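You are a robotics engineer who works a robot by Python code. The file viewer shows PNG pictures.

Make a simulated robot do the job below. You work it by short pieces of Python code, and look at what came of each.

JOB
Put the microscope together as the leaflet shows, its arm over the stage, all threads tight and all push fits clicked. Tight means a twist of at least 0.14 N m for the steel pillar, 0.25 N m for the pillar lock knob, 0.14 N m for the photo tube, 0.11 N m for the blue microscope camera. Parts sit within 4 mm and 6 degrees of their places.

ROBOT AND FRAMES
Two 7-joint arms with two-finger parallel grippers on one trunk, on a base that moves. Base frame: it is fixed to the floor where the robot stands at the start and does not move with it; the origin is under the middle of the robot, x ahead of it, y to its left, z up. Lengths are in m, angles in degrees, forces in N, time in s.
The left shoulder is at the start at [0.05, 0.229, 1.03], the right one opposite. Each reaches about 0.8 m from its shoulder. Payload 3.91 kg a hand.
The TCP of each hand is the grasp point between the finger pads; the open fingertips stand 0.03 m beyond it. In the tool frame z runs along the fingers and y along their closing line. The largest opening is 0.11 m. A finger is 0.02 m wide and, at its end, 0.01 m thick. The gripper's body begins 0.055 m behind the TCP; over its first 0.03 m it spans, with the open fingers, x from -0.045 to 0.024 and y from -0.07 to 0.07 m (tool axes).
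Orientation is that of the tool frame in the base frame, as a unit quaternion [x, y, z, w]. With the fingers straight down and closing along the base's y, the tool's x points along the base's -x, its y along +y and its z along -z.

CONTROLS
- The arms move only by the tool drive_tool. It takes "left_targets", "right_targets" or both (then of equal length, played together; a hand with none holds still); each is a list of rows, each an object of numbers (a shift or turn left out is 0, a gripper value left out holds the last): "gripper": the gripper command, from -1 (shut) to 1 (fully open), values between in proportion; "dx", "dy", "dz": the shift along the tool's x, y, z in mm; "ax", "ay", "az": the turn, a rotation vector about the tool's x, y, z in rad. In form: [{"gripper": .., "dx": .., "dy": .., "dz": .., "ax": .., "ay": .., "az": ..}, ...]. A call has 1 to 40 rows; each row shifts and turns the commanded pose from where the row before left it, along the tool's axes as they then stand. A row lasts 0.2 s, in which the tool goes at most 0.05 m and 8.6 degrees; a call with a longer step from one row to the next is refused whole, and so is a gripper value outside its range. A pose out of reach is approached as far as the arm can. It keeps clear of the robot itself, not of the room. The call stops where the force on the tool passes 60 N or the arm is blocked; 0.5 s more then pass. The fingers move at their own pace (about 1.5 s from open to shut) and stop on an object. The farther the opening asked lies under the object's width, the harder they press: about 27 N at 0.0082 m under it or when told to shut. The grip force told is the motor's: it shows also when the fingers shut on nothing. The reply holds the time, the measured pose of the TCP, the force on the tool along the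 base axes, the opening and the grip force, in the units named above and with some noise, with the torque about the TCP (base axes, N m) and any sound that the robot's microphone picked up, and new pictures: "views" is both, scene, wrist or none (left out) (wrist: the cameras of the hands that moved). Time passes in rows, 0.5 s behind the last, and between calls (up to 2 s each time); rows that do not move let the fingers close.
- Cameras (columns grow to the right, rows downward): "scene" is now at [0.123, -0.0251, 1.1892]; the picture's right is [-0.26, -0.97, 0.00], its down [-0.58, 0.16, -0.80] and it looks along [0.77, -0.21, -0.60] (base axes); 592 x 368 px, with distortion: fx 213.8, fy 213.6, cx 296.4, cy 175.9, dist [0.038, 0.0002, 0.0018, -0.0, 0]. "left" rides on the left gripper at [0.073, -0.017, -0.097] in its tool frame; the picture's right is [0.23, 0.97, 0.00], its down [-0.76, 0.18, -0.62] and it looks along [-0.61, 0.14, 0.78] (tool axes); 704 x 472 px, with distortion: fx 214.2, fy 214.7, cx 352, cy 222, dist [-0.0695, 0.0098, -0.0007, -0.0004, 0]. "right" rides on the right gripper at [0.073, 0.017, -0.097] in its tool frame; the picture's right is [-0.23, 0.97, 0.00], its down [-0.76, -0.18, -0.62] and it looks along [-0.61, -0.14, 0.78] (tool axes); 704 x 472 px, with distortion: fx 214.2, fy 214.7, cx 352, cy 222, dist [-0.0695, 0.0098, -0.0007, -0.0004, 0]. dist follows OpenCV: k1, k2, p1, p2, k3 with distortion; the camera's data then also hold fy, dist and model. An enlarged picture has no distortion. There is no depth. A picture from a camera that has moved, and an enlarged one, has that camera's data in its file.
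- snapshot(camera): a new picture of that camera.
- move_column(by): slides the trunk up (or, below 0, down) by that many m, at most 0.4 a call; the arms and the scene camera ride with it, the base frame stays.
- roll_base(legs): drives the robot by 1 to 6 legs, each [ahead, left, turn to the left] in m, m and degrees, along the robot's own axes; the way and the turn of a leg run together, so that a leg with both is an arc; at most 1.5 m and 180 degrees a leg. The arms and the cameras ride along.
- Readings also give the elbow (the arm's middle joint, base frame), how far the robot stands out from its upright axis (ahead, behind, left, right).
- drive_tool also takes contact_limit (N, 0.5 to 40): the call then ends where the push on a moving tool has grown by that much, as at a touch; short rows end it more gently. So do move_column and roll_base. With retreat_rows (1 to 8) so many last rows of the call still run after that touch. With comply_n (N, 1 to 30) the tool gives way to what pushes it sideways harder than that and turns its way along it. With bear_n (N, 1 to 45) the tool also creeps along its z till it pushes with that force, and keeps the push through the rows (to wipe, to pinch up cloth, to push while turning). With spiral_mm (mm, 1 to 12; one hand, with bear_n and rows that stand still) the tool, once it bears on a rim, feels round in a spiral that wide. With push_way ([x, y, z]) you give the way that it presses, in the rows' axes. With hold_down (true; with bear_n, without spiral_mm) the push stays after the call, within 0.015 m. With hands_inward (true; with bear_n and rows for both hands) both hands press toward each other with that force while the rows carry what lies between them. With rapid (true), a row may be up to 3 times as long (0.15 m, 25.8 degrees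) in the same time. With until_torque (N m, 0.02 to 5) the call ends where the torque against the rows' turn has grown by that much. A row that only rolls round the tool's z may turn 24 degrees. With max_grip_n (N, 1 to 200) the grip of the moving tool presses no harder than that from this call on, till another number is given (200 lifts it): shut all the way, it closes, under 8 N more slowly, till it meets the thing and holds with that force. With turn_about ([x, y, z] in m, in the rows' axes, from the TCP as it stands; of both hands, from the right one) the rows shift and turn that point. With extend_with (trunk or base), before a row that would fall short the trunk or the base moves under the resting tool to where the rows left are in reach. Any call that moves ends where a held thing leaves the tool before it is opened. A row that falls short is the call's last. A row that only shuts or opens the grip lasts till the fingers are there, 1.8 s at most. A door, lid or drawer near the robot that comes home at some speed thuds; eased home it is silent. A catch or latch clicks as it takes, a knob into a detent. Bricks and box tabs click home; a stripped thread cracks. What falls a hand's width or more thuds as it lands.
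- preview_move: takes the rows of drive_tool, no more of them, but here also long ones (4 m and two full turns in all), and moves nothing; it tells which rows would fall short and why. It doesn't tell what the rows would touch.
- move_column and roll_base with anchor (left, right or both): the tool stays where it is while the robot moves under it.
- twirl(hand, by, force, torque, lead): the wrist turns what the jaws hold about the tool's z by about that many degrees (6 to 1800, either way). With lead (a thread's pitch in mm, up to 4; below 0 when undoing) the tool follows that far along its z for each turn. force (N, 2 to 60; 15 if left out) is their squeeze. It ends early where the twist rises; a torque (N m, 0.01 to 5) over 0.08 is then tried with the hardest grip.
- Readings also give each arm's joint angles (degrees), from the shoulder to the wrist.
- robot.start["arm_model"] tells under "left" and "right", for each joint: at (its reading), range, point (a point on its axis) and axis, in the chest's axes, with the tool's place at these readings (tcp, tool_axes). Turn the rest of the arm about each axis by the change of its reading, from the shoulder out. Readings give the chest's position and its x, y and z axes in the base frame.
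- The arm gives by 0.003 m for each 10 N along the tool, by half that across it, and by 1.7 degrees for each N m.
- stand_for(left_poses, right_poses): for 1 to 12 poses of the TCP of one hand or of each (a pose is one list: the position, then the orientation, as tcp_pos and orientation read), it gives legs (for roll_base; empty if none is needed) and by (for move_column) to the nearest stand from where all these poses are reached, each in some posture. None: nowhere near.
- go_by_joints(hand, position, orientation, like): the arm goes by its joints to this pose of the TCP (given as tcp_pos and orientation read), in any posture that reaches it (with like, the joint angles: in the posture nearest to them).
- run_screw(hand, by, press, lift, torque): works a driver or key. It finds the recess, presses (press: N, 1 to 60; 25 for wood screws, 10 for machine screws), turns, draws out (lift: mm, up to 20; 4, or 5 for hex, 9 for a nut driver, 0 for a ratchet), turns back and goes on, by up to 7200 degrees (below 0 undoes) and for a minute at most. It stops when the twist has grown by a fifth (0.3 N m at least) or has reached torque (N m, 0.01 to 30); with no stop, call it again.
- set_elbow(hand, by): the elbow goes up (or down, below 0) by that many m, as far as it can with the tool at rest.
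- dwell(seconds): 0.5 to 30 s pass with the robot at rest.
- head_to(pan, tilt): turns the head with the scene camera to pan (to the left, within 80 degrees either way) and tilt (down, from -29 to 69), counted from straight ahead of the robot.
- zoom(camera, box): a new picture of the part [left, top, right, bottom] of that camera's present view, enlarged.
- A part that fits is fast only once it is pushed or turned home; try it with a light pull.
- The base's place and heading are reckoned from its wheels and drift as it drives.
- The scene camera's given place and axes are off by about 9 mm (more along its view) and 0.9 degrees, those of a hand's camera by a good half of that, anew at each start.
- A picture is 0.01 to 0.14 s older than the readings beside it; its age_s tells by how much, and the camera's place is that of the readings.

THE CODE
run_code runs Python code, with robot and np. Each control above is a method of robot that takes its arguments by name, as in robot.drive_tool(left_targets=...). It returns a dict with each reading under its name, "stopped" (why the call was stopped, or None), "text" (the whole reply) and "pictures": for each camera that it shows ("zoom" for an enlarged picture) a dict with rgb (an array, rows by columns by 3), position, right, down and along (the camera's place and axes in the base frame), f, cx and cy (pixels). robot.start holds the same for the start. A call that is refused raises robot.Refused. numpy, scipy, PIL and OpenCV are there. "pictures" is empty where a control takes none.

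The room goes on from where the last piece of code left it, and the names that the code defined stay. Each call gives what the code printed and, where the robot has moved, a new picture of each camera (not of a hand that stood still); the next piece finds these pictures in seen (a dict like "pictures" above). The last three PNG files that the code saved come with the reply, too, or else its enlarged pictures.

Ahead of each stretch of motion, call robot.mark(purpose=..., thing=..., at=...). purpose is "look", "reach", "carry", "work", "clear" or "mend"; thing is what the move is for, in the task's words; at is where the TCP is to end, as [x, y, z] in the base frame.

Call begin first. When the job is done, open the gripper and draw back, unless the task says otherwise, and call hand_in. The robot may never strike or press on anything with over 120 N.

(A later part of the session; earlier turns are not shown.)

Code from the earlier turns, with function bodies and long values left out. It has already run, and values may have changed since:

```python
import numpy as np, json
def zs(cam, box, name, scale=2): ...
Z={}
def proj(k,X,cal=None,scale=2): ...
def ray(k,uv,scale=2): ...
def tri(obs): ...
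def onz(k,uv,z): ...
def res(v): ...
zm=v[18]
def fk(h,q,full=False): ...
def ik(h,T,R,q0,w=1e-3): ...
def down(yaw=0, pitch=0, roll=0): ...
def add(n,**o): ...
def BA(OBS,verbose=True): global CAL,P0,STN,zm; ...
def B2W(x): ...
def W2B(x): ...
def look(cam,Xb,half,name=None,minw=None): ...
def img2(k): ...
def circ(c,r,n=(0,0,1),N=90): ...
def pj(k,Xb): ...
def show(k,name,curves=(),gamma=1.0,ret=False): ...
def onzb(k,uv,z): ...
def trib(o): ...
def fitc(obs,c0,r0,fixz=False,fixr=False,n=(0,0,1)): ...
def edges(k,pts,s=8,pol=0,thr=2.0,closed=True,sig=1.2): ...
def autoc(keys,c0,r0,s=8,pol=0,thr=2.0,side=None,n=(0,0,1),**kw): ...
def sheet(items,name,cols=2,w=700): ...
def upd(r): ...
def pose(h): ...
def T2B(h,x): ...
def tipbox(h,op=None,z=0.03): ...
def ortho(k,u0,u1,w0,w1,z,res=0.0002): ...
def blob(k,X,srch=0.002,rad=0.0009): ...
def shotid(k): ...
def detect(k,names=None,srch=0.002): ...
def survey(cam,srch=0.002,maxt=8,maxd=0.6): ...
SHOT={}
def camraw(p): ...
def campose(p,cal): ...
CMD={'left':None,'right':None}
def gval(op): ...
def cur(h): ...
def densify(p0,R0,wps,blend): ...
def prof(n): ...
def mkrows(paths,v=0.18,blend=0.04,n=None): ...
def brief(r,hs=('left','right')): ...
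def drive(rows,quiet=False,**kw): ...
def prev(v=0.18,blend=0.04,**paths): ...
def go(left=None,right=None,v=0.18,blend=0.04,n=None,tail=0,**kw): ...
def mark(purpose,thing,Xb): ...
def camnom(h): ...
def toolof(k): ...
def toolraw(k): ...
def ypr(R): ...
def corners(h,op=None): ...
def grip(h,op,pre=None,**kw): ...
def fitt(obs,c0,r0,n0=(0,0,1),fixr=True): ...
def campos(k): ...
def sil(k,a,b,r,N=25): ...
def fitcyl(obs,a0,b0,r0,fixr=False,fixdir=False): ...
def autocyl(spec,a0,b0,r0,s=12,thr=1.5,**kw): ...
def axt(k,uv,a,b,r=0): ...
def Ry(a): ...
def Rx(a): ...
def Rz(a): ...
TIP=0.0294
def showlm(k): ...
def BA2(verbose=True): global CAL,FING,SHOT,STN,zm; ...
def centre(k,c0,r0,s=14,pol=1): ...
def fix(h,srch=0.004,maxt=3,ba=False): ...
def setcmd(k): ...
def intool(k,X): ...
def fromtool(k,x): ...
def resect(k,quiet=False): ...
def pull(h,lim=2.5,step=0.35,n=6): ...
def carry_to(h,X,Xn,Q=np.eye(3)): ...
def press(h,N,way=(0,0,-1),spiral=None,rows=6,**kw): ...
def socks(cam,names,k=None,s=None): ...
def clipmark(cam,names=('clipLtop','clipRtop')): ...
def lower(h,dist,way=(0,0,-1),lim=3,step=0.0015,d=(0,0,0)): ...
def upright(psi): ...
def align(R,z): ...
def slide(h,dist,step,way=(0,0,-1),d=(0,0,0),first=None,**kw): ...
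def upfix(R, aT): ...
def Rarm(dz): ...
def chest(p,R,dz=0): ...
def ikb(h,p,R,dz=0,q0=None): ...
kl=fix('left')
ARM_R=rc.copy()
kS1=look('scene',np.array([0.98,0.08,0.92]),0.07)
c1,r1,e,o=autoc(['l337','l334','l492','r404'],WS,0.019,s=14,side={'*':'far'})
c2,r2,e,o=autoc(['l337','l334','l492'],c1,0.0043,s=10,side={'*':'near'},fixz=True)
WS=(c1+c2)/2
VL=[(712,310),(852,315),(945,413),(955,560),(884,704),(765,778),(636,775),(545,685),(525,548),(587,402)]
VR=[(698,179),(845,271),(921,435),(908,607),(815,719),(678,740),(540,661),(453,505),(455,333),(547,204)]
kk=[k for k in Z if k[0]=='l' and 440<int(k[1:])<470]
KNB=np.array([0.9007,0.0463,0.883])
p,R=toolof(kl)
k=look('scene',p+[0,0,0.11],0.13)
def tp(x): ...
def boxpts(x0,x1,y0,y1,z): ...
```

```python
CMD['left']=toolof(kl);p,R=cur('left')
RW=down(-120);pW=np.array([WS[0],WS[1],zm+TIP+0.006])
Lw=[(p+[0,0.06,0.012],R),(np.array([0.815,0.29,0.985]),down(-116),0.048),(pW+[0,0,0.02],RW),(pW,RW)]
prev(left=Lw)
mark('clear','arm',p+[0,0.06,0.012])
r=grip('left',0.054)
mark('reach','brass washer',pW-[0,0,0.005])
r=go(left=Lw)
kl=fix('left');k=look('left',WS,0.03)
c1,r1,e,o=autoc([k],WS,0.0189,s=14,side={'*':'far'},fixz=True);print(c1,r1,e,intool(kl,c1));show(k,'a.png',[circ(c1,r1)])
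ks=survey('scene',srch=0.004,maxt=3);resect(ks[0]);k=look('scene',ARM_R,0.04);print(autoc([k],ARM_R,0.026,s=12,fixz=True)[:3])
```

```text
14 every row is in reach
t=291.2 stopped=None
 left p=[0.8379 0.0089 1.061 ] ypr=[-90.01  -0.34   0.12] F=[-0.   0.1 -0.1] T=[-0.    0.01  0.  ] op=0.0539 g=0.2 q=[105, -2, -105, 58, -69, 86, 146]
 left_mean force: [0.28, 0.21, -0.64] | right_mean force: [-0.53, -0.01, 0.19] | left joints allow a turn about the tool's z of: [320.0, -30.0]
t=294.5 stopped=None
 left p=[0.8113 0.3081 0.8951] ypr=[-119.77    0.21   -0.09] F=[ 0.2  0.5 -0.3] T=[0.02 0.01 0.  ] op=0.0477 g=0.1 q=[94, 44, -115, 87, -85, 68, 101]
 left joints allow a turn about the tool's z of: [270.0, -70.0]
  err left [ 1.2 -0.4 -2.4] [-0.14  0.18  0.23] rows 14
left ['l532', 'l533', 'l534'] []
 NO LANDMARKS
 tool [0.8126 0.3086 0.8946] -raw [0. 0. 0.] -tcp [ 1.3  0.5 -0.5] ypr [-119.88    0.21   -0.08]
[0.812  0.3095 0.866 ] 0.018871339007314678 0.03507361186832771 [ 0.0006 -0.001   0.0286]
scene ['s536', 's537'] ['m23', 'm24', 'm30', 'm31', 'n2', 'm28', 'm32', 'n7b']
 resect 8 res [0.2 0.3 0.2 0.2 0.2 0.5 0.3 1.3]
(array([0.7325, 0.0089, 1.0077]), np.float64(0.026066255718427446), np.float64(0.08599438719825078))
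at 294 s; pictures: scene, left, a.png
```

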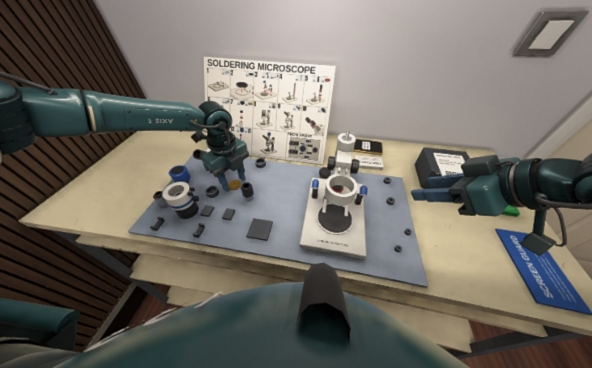

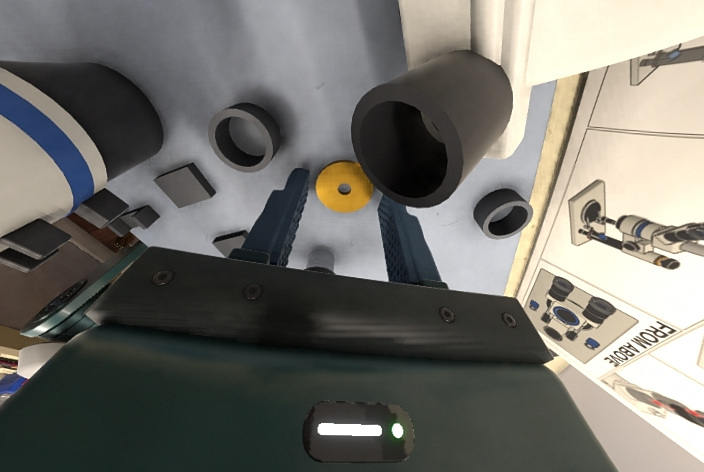

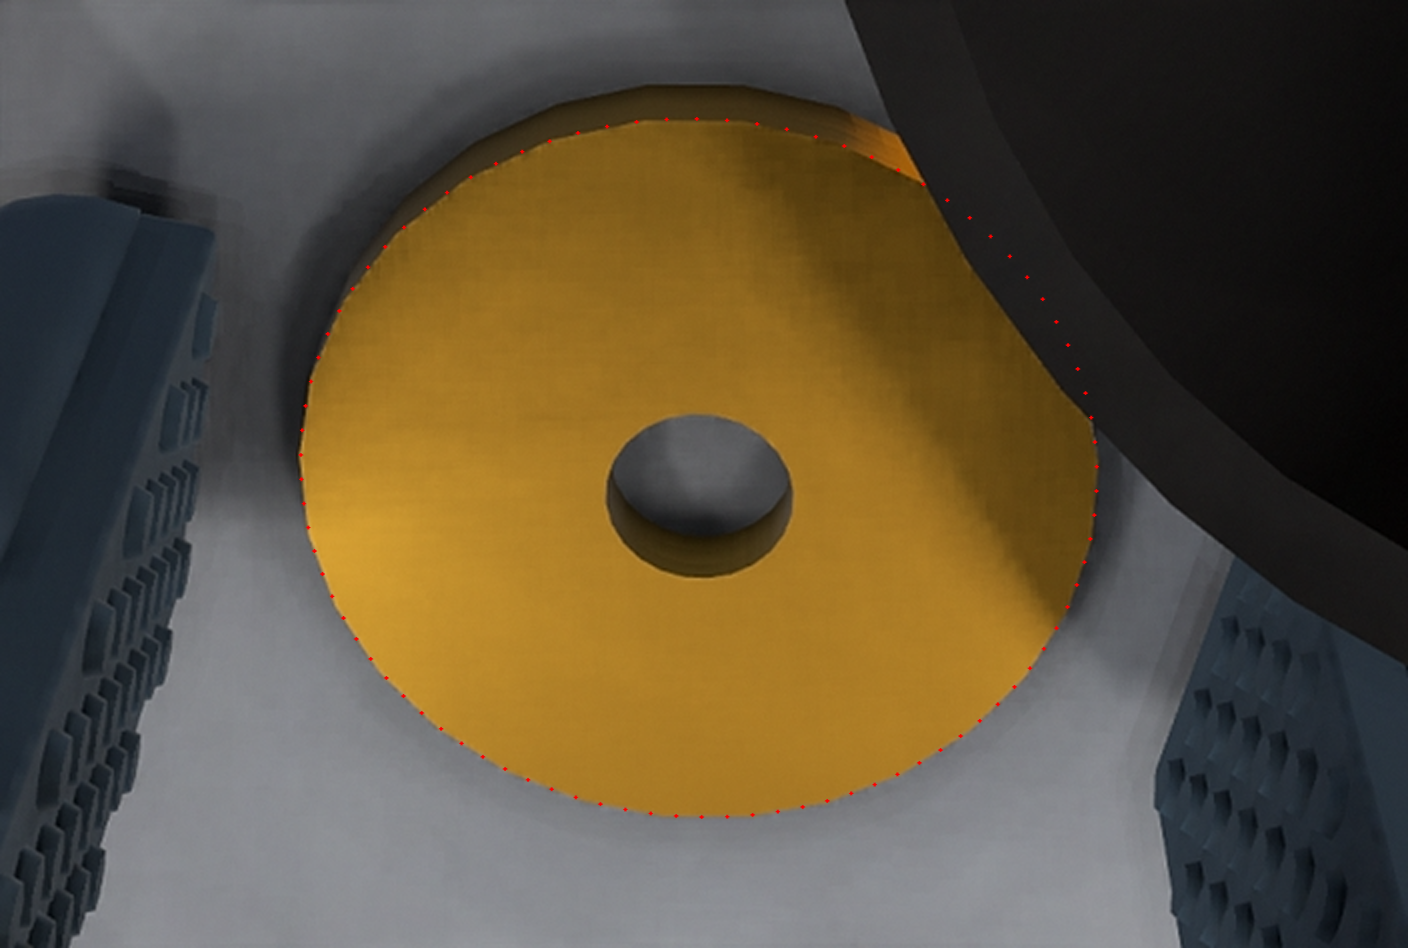

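```python
def anchor(k,Xmeas,Xtrue):
    """shift the shot of picture k so that a thing measured at Xmeas lands at Xtrue"""
    sid=shotid(k);o,R=camraw(Z[k]);c=np.array(SHOT.get(sid,np.zeros(6)),float);c[:3]+=R.T@B2W(np.asarray(Xtrue)-np.asarray(Xmeas));SHOT[sid]=c
anchor(kl,c1,WS);setcmd(kl)
KH2={'lugs':look('left',np.array([0.699,0.36,0.925]),0.03),'cup1':look('left',np.array([0.768,0.357,0.875]),0.022),'cup2':look('left',np.array([0.913,0.258,0.875]),0.022),'tubeR':look('left',np.array([0.845,0.354,0.937]),0.02),'zb':look('left',np.array([0.699,0.393,0.905]),0.05)};print(KH2)
p,R=cur('left')
r=lower('left',0.005,lim=2,step=0.001,d=R@np.array([0.0005,-0.0009,0]))
r=grip('left',0.0,pre=(pose('left')[0]+[0,0,0.0003],pose('left')[1]),max_grip_n=200)
kl=fix('left');k=look('left',WS,0.03)
c1,r1,e,o=autoc([k],WS,0.0189,s=14,side={'*':'far'},fixr=True);print(c1,r1,e,intool(kl,c1));show(k,'a.png',[circ(c1,r1)])
show(KH2['lugs'],'b.png',gamma=0.7);show(KH2['cup1'],'c.png',gamma=0.7)
```

```text
tool [0.8107 0.3075 0.8946] -raw [-1.9 -1.1 -0. ] -tcp [-0.6 -0.6 -0.5] ypr [-119.88    0.21   -0.08]
{'lugs': 'l539', 'cup1': 'l540', 'cup2': 'l541', 'tubeR': 'l542', 'zb': 'l543'}
t=295.8 stopped=None
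 left p=[0.8091 0.3081 0.8901] ypr=[-119.77    0.21   -0.09] F=[-0.1 -0.   0.3] T=[-0.01 -0.02 -0.01] op=0.0477 g=0.0 q=[94, 44, -115, 87, -86, 68, 101]
 left joints allow a turn about the tool's z of: [270.0, -70.0]
  went mm 4.5
t=296.5 stopped=None
 left p=[0.8093 0.3084 0.8902] ypr=[-119.77    0.21   -0.09] F=[-0.3  0.5 -0.6] T=[-0.03  0.01  0.01] op=0.0358 g=27.1 q=[94, 44, -115, 87, -86, 68, 101]
 left joints allow a turn about the tool's z of: [270.0, -70.0]
left ['l544', 'l545', 'l546'] ['m3']
 resect 1 res [0.1]
 tool [0.8091 0.3088 0.8907] -raw [-1.4 -0.  -0.4] -tcp [-0.1  0.4  0.5] ypr [-119.82    0.2    -0.1 ]
[0.8096 0.31   0.8677] 0.018899998097246348 0.15381560604520497 [ 0.0014 -0.0001  0.0231]
at 297 s; pictures: scene, left, a.png, b.png, c.png
```

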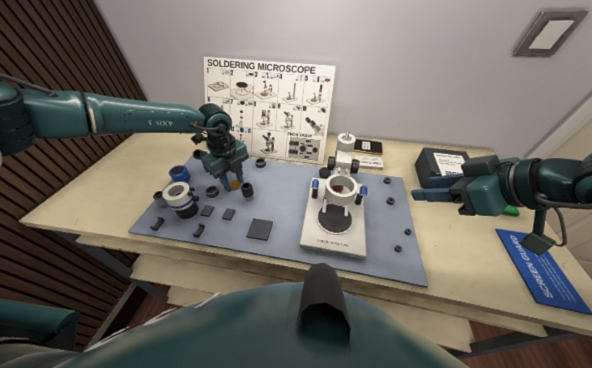

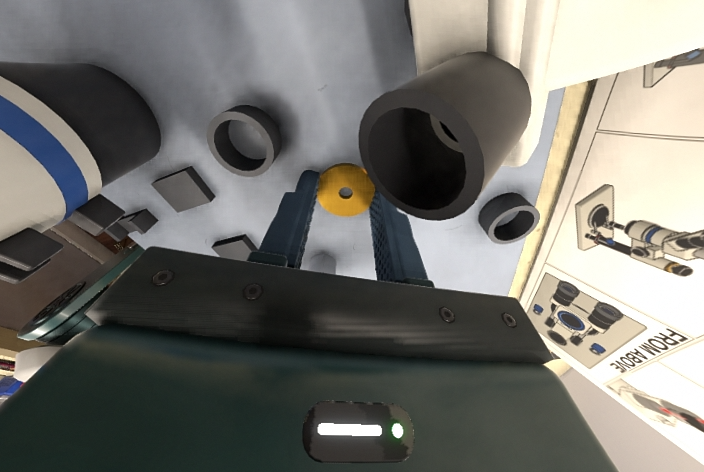

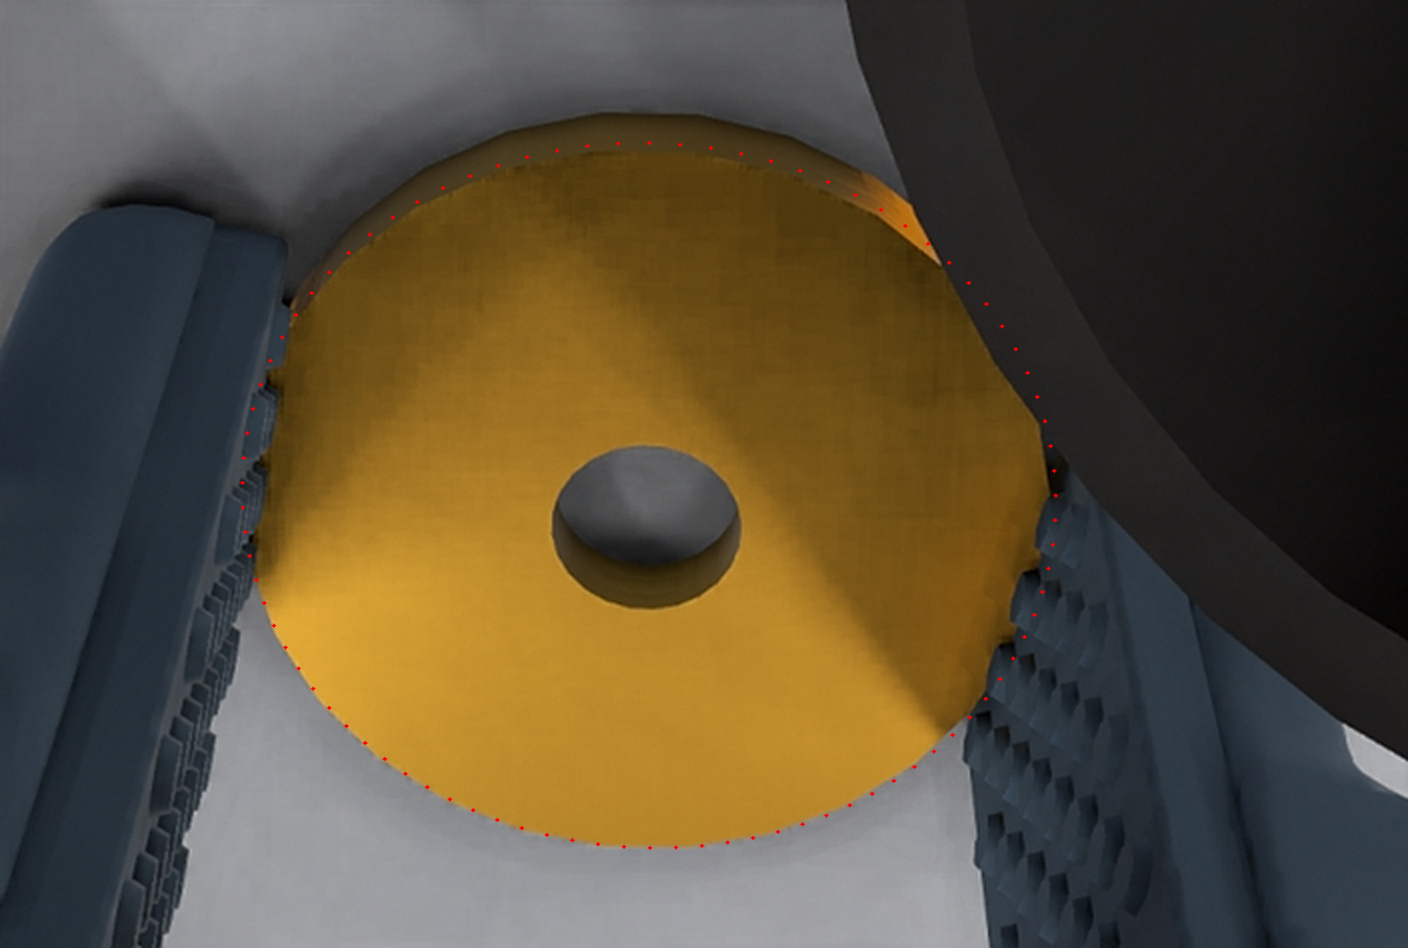

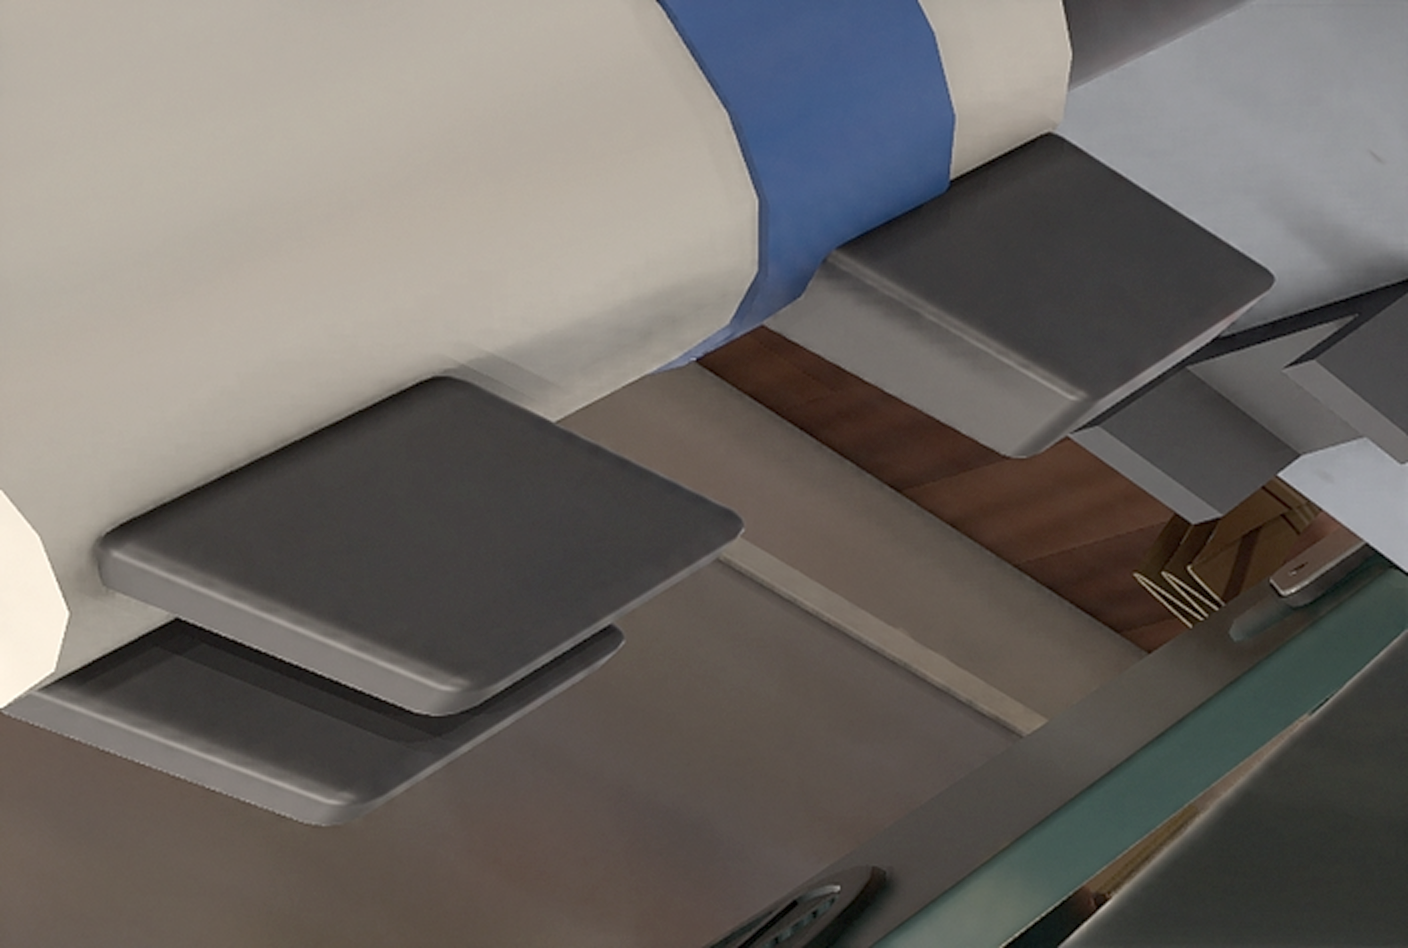

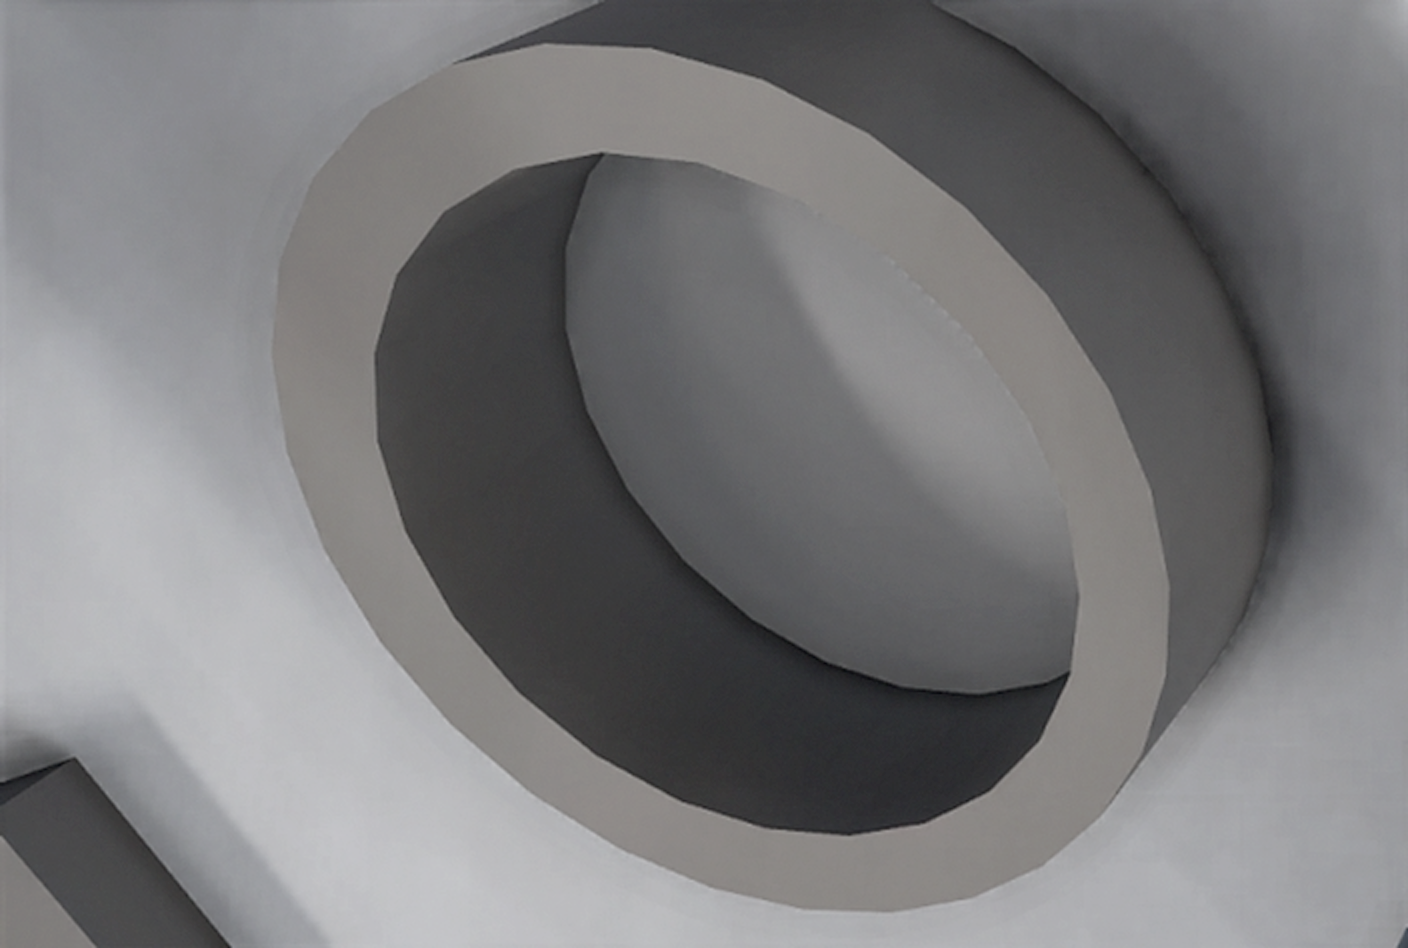

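```python
c1,r1,e,o=autoc([k],WS,0.0045,s=30,side={'*':'near'},fixz=True);print(c1,r1,e,intool(kl,c1))
c2,r2,e,o=autoc([k],c1,0.0189,s=8,side={'*':'far'},fixz=True,fixr=True);print(c2,r2,e,intool(kl,c2))
wT=intool(kl,c1)+[0,0,0.004]   # middle of the washer's underside
ST8=np.array([0.8384,0.0078,1.0716])
c3,r3,e,o=autoc(['l527',look('scene',ST8,0.015)],ST8,0.003,s=10,side={'*':'far'});print('stud',c3,r3,e)
RW2=down(-200);ph=ST8+[0,0,0.003]-RW2@wT
Lw=[(np.array([0.808,0.305,0.975]),down(-122)),(np.array([0.828,0.15,1.10]),down(-165)),(ph+[0,0.01,0.014],down(-197)),(ph,RW2)]
prev(left=Lw)
mark('carry','brass washer',ph-[0,0,0.021])
r=go(left=Lw)
kl=fix('left');ks=survey('scene',srch=0.004,maxt=3);resect(ks[0])
wb=fromtool(kl,wT);print(wb,(wb-ST8)*1000)
KP=[look('left',wb,0.028),look('scene',wb,0.025)]
sheet([show(k,None,[circ(wb+[0,0,0.004],0.0189),circ(wb+[0,0,0.004],0.0045),circ(ST8,0.003),circ([0.8378,0.008,1.0533],0.02)],ret=True) for k in KP],'a.png',w=900)
```

```text
[0.8091 0.309  0.866 ] 0.004477526645859876 0.011177996943041493 [ 0.0002 -0.0001  0.0247]
[0.809  0.3089 0.866 ] 0.018900020886158914 0.05029690176281216 [ 0.0001 -0.0001  0.0247]
stud [0.8382 0.0079 1.0726] 0.0029509926221755454 0.05881971781346567
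17 every row is in reach
t=300.3 stopped=None
 left p=[0.8369 0.0053 1.1025] ypr=[159.78  -0.18   0.18] F=[ 0.1 -0.3 -0.6] T=[-0.02 -0.01  0.01] op=0.0356 g=26.4 q=[105, -2, -96, 55, -74, 93, 36]
 left joints allow a turn about the tool's z of: [210.0, -140.0]
  err left [-1.3 -2.5 -0.8] [-0.23 -0.1  -0.23] rows 17
left ['l549', 'l550', 'l551'] ['m24', 'm31', 'm3', 'n5', 'm41', 'm1', 'm15', 'n3', 'm40']
 resect 9 res [0.4 0.5 1.  0.5 0.5 0.1 0.  0.2 0.4]
 tool [0.8363 0.0055 1.1029] -raw [-1.1  1.2 -0.5] -tcp [-0.6  0.3  0.4] ypr [159.76  -0.22   0.15]
scene ['s552', 's553'] ['m23', 'm24', 'm30', 'm31', 'n2', 'm28', 'm32', 'n7b']
 resect 8 res [0.3 0.2 0.2 0.2 0.2 0.5 0.2 1.3]
[0.8366 0.0054 1.0741] [-1.7725 -2.3822  2.5281]
at 300 s; pictures: scene, left, a.png
```

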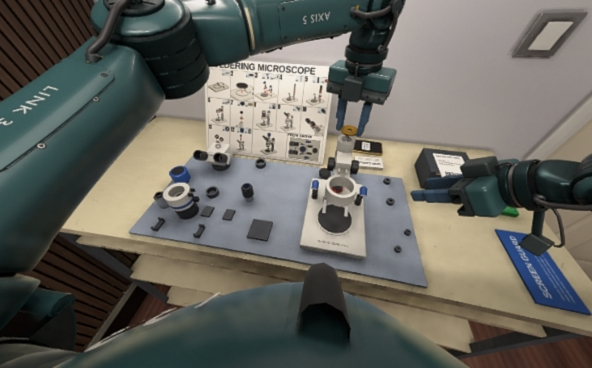

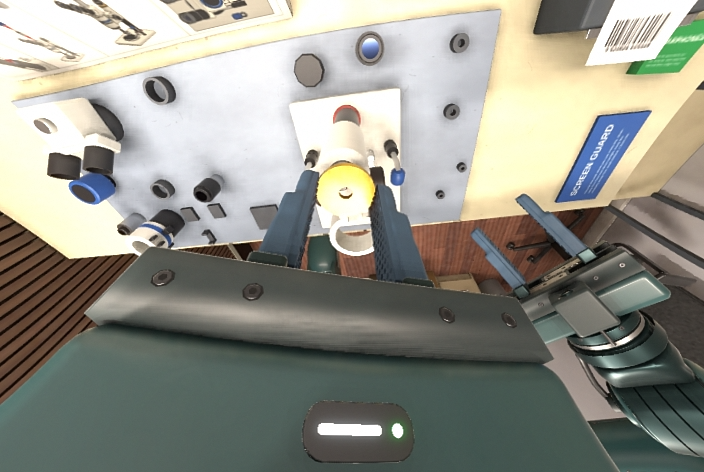

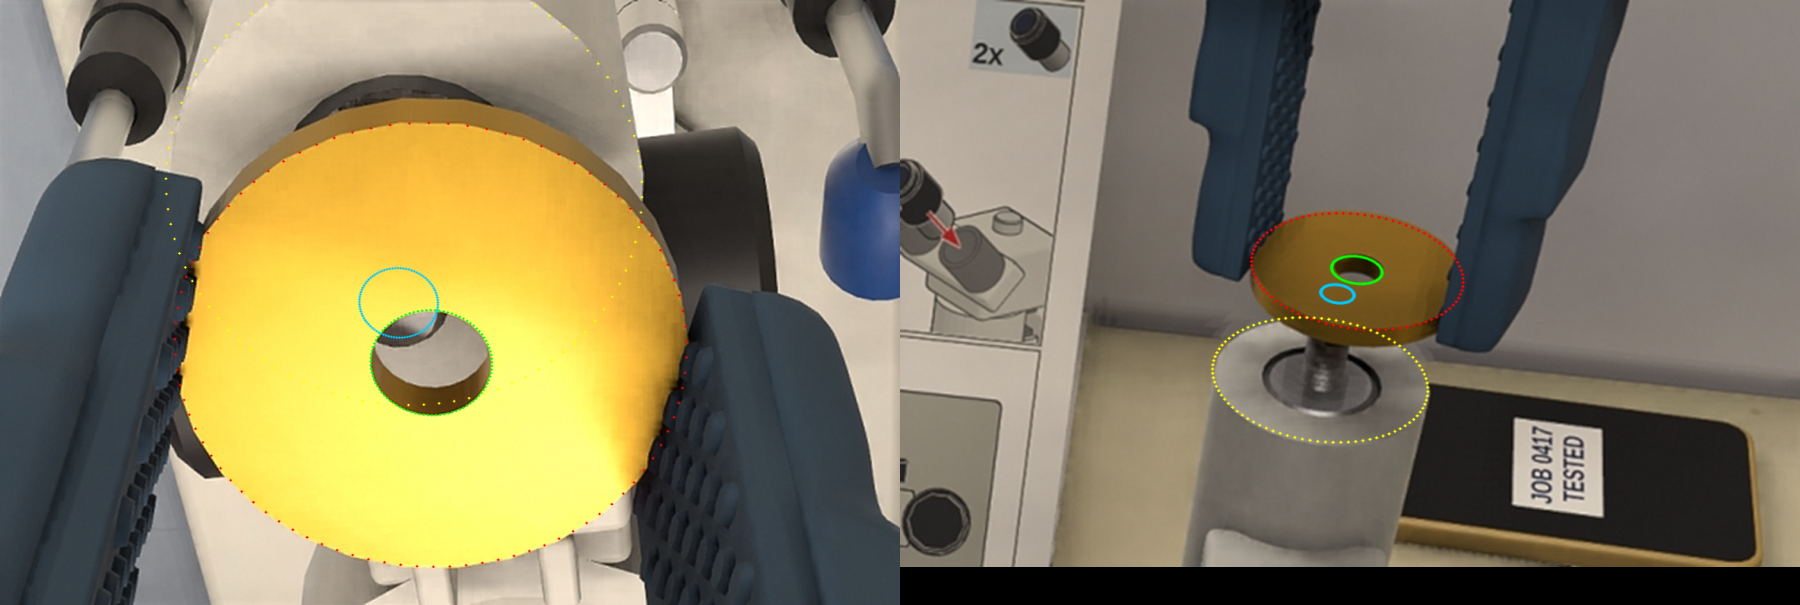

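```python
ST8=np.array([0.8382,0.0079,1.072])
p,R=cur('left');d=(ST8-wb)*[1,1,0]
rows=mkrows({'left':[(p+d,R)]},n=1)[0]['left']+[dict(dx=0.0)]
a=R.T@np.array([0,0,-1.7]);rows+=[dict(dx=float(a[0]),dy=float(a[1]),dz=float(a[2]))]*13
r=drive({'left':rows},comply_n=1,contact_limit=3)
kl=fix('left');wb=fromtool(kl,wT);print(wb,(wb-ST8)*1000)
KP=[look('left',wb,0.028),look('scene',wb,0.025)]
sheet([show(k,None,[circ(wb+[0,0,0.004],0.0189),circ(wb+[0,0,0.004],0.0045),circ(ST8,0.003)],ret=True) for k in KP],'a.png',w=900)
```

```text
t=303.6 stopped=None
 left p=[0.8369 0.0088 1.0812] ypr=[159.88  -0.18   0.18] F=[ 0.6 -1.1 -0.8] T=[ 0.04 -0.02  0.01] op=0.0356 g=26.9 q=[103, -1, -97, 57, -75, 91, 37]
 left joints allow a turn about the tool's z of: [210.0, -140.0]
left ['l556', 'l557', 'l558'] ['m24', 'm31', 'm3', 'n5', 'm41', 'm1', 'm15', 'm40']
 resect 8 res [0.4 0.1 0.1 0.3 0.5 0.3 0.1 0.3]
 tool [0.8373 0.0081 1.081 ] -raw [-1.7 -0.7 -0.3] -tcp [ 0.4 -0.7 -0.2] ypr [159.87  -0.26   0.04]
[0.8376 0.0081 1.0523] [ -0.564    0.1538 -19.7218]
at 304 s; pictures: scene, left, a.png
```

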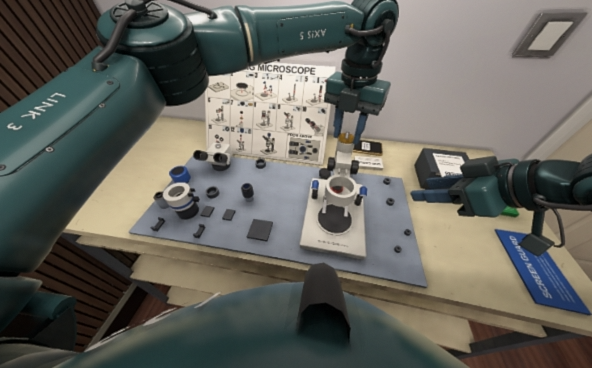

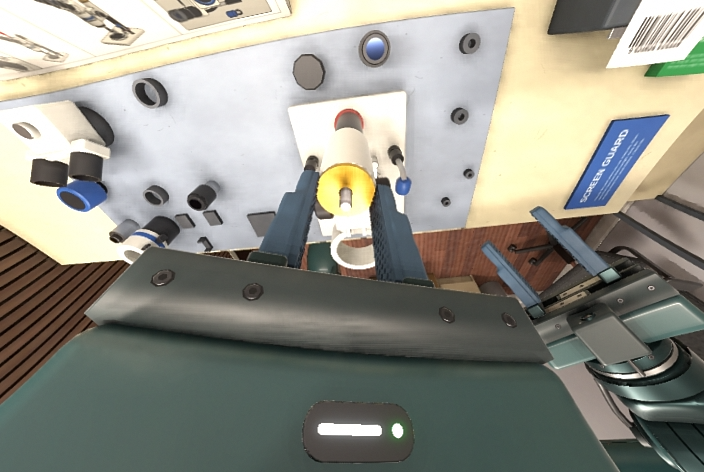

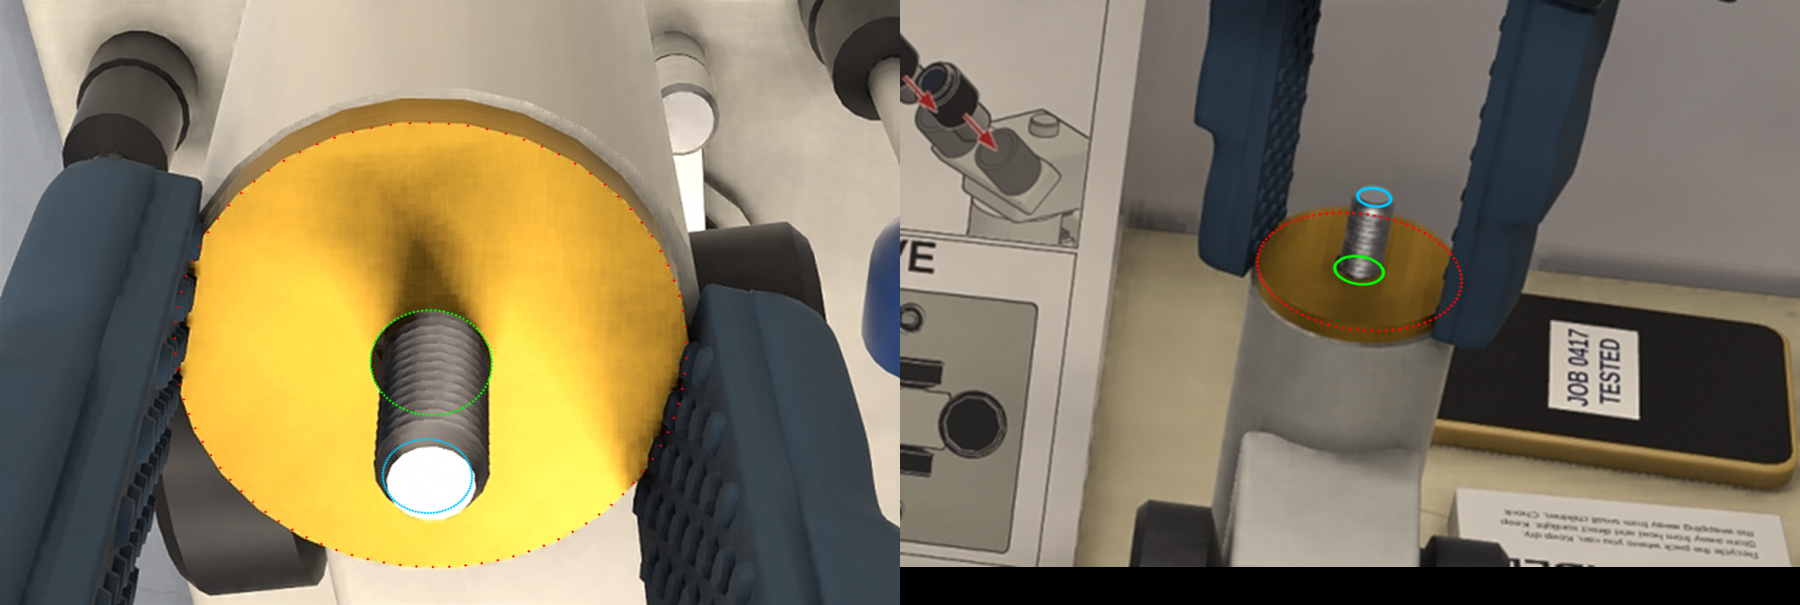

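```python
print(onzb('l524',(455,0),0.881),onzb('l524',(192,946),0.881),onzb('l526',(130,5),0.881))
k=look('left',np.array([0.885,0.05,0.875]),0.04);show(k,'a.png',[circ(KNB,0.017),np.linspace([0.8725,-0.05,0.882],[0.8725,0.09,0.882],30),np.linspace([0.8725,-0.05,0.862],[0.8725,0.09,0.862],30)],gamma=0.8)
KE={'e2':look('left',np.array([0.910,-0.029,0.9]),0.03),'head':look('left',np.array([0.88,0.385,0.92]),0.06),'cam':look('left',np.array([0.798,0.466,0.89]),0.035),'pt':look('left',np.array([0.713,0.468,0.89]),0.035),'zb':look('left',np.array([0.699,0.393,0.92]),0.045),'e1':look('left',np.array([0.768,0.247,0.9]),0.03),'cup2':look('left',np.array([0.913,0.258,0.875]),0.022),'cup1':look('left',np.array([0.768,0.357,0.875]),0.022)};print(KE)
```

```text
[0.8677 0.0748 0.881 ] [0.8675 0.0079 0.881 ] [0.8668 0.0807 0.881 ]
{'e2': 'l562', 'head': 'l563', 'cam': 'l564', 'pt': 'l565', 'zb': 'l566', 'e1': 'l567', 'cup2': 'l568', 'cup1': 'l569'}
at 304 s; pictures: a.png
```

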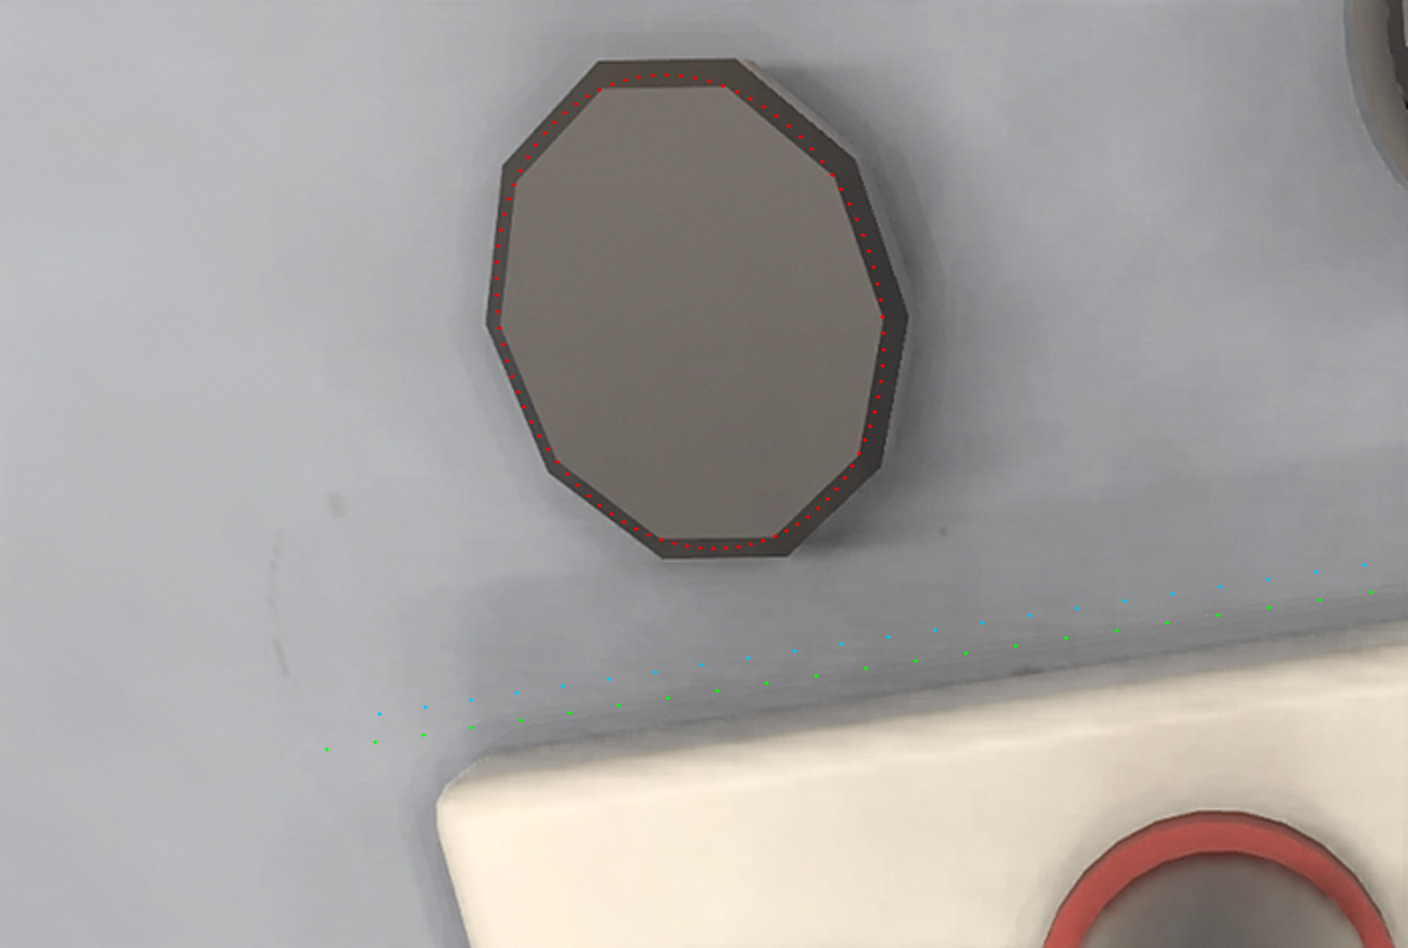

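```python
p,R=cur('left');RK=down(57)
off=0.0025*np.array([np.cos(np.radians(-33)),np.sin(np.radians(-33)),0])
pK=KNB*[1,1,0]+off+[0,0,0.897]
Lw=[(p+0.045*R[:,0]+[0,0,0.016],down(155)),(np.array([0.903,0.04,1.09]),down(100)),(pK+[0.002,0.001,0.125],RK),(pK+[0,0,0.02],RK)]
prev(left=Lw)
prev(left=Lw+[(pK,RK)])
print(ikb('left',pK,RK))
```

```text
22 every row is in reach
22 every row is in reach
(array([  83,   -9, -103,   28,  -83,   78,  -86]), np.float64(0.0), np.float64(0.0))
at 304 s; pictures: scene
```

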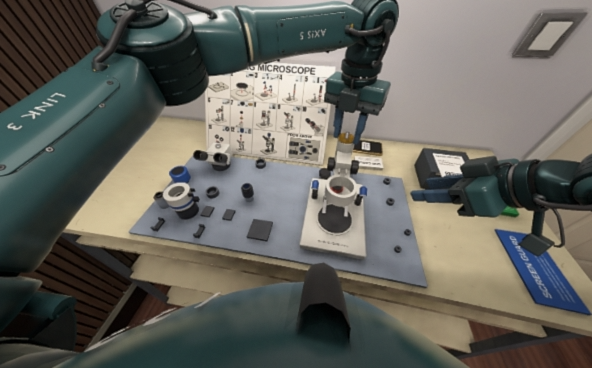

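```python
def bxp(x0,x1,y0,y1,z0,z1,s=0.006):
    g=[np.linspace(a,b,max(2,int(np.ceil(abs(b-a)/s))+1)) for a,b in((x0,x1),(y0,y1),(z0,z1))]
    P=np.array(np.meshgrid(*g,indexing='ij')).reshape(3,-1).T
    on=np.zeros(len(P),bool)
    for j in range(3): on|=np.isclose(P[:,j],g[j][0])|np.isclose(P[:,j],g[j][-1])
    return P[on]
def cyp(r,z0,z1):
    return np.array([(r*np.cos(a),r*np.sin(a),z) for a in np.linspace(0,2*np.pi,32,endpoint=False) for z in np.linspace(z0,z1,8)])
def handpts(h,op):
    s=-1 if h=='left' else 1;o=op/2;M={}
    M['finger']=np.vstack([bxp(-.0096,.0096,g*o,g*(o+.010),.009,.028,0.004) for g in(1,-1)]+[bxp(-.0105,.0105,g*o,g*(o+.016),-.055,.009) for g in(1,-1)])
    M['body']=bxp(-.024,.024,-.066,.066,-.055,-.105);M['box']=bxp(-.045,-.024,-.03,.03,-.062,-.105)
    M['cam']=np.vstack([bxp(.058,.1,s*0.0,s*.037,-.093,-.135),bxp(.03,.06,s*.0,s*.02,-.112,-.132)])
    M['wrist']=np.vstack([cyp(.036,-.105,-.155),cyp(.048,-.155,-.225)])
    return M
def sd_cyl(P,a,b,r):
    a=np.asarray(a,float);b=np.asarray(b,float);L=np.linalg.norm(b-a);n=(b-a)/L;t=(P-a)@n;d=np.linalg.norm(P-a-t[:,None]*n,axis=1)-r;e=np.abs(t-L/2)-L/2
    return np.minimum(np.maximum(d,e),0)+np.hypot(np.maximum(d,0),np.maximum(e,0))
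def sd_box(P,lo,hi):
    lo=np.asarray(lo);hi=np.asarray(hi);q=np.abs(P-(lo+hi)/2)-(hi-lo)/2;return np.linalg.norm(np.maximum(q,0),axis=1)+np.minimum(q.max(1),0)
def vc(u,w,z0,z1,r): return ('c',(u,w,z0),(u,w,z1),r)
OB={'base':('b',(0.665,-0.067,0.862),(0.8677,0.083,0.882)),'sleeve':vc(.838,.008,.882,.978,.016),'tube':vc(.838,.008,.978,1.057,.02),'stud':vc(.838,.008,1.057,1.072,.004),
'block':('b',(0.778,-0.008,0.978),(0.82,0.024,1.028)),'neck':('b',(0.76,-0.008,0.978),(0.78,0.024,1.015)),'sideknobs':('c',(0.797,-0.025,1.003),(0.797,0.041,1.003),0.017),'aring':vc(.733,.0085,.978,1.008,.032),
'lampL':('b',(0.76,0.057,0.882),(0.803,0.075,0.962)),'lampR':('b',(0.76,-0.059,0.882),(0.803,-0.041,0.962)),
'e1':vc(.768,.247,.862,.919,.0145),'e2':vc(.910,-.029,.862,.919,.0145),'cup1':vc(.768,.357,.862,.879,.016),'cup2':vc(.913,.258,.862,.879,.016),
'zoom':vc(.699,.393,.862,.948,.029),'lugs':('b',(0.69,0.35,0.905),(0.708,0.37,0.948)),'pt':vc(.713,.468,.862,.91,.015),'bcam':vc(.798,.466,.862,.910,.022),
'head':('b',(0.862,0.357,0.862),(0.924,0.414,0.937)),'hplate':('b',(0.848,0.337,0.9),(0.88,0.433,0.935)),'tubeR':('c',(0.84,0.354,0.9423),(0.865,0.354,0.917),0.015),'tubeL':('c',(0.84,0.416,0.9423),(0.865,0.416,0.917),0.015),
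'knob':vc(.9007,.0463,.862,.883,.019)}
def sdf(o,P): return sd_cyl(P,*o[1:]) if o[0]=='c' else sd_box(P,*o[1:])
def clear(h,wps,op,skip=(),extra=None,blend=0.04,start=None,lim=0.02):
    at,s=densify(*(start or cur(h)),wps,blend);M=handpts(h,op);best={}
    if extra is not None: M['held']=extra
    for t in np.linspace(0,s[-1],max(8,int(s[-1]/0.006))):
        p,R=at(t)
        for n,Q in M.items():
            P=p+Q@R.T;D={m:sdf(o,P).min() for m,o in OB.items() if m not in skip}
            D['mat']=P[:,2].min()-zm;q=P[P[:,1]>0.05]
            if len(q): D['leaflet']=((0.958+(q[:,2]-0.857)*0.58-q[:,0])*0.865).min()
            for m,d in D.items():
                if d<best.get((n,m),(lim,))[0]: best[n,m]=(d,t/s[-1])
    print(' clear:',', '.join('%s-%s %.1f@%.2f'%(n,m,d*1000,t) for (n,m),(d,t) in sorted(best.items(),key=lambda x:x[1][0])))
clear('left',Lw+[(pK,RK)],0.046)
```

```text
clear: finger-knob 1.6@0.98, finger-base 2.2@0.99, finger-tube 2.9@0.00, finger-mat 6.9@1.00, wrist-tube 7.1@1.00, cam-tube 14.3@0.99, finger-stud 17.5@0.31
at 304 s; pictures: none, as the robot has not moved
```

```python
mark('clear','brass washer',Lw[0][0])
r=grip('left',0.046)
mark('reach','pillar lock knob',pK)
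r=go(left=Lw,v=0.17)
kl=fix('left');k=look('left',KNB,0.035)
a=np.radians(11.1+36*np.arange(11));KV=lambda c,r,a0=11.1:np.vstack([np.linspace(c+r*np.array([np.cos(x),np.sin(x),0]),c+r*np.array([np.cos(x+np.radians(36)),np.sin(x+np.radians(36)),0]),6) for x in np.radians(a0+36*np.arange(10))])
print(intool(kl,KNB));show(k,'a.png',[KV(KNB,0.017),np.linspace([0.8677,0.0,0.882],[0.8677,0.083,0.882],30)],gamma=0.8)
```

```text
t=304.2 stopped=None
 left p=[0.8371 0.0089 1.0813] ypr=[159.88  -0.15  -0.29] F=[-0.4 -1.   0.6] T=[-0.    0.05 -0.02] op=0.046 g=0.0 q=[103, -1, -97, 57, -75, 91, 37]
 left_mean force: [-0.17, 0.2, 0.26] | right_mean force: [-0.1, -0.02, 0.01] | left joints allow a turn about the tool's z of: [210.0, -140.0]
t=309.2 stopped=None
 left p=[0.9038 0.0462 0.9175] ypr=[56.89  0.08  0.21] F=[0.1 0.4 0.8] T=[-0.04  0.05  0.  ] op=0.046 g=0.0 q=[84, -8, -100, 31, -85, 80, -85]
 left joints allow a turn about the tool's z of: [80.0, -260.0]
  err left [1.  1.2 0.5] [ 0.19  0.13 -0.11] rows 23
left ['l570', 'l571', 'l572'] []
 NO LANDMARKS
 tool [0.9055 0.0463 0.9169] -raw [0. 0. 0.] -tcp [ 1.6  0.1 -0.6] ypr [56.94 -0.02  0.07]
[0.0026 0.0039 0.0339]
at 309 s; pictures: scene, left, a.png
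```

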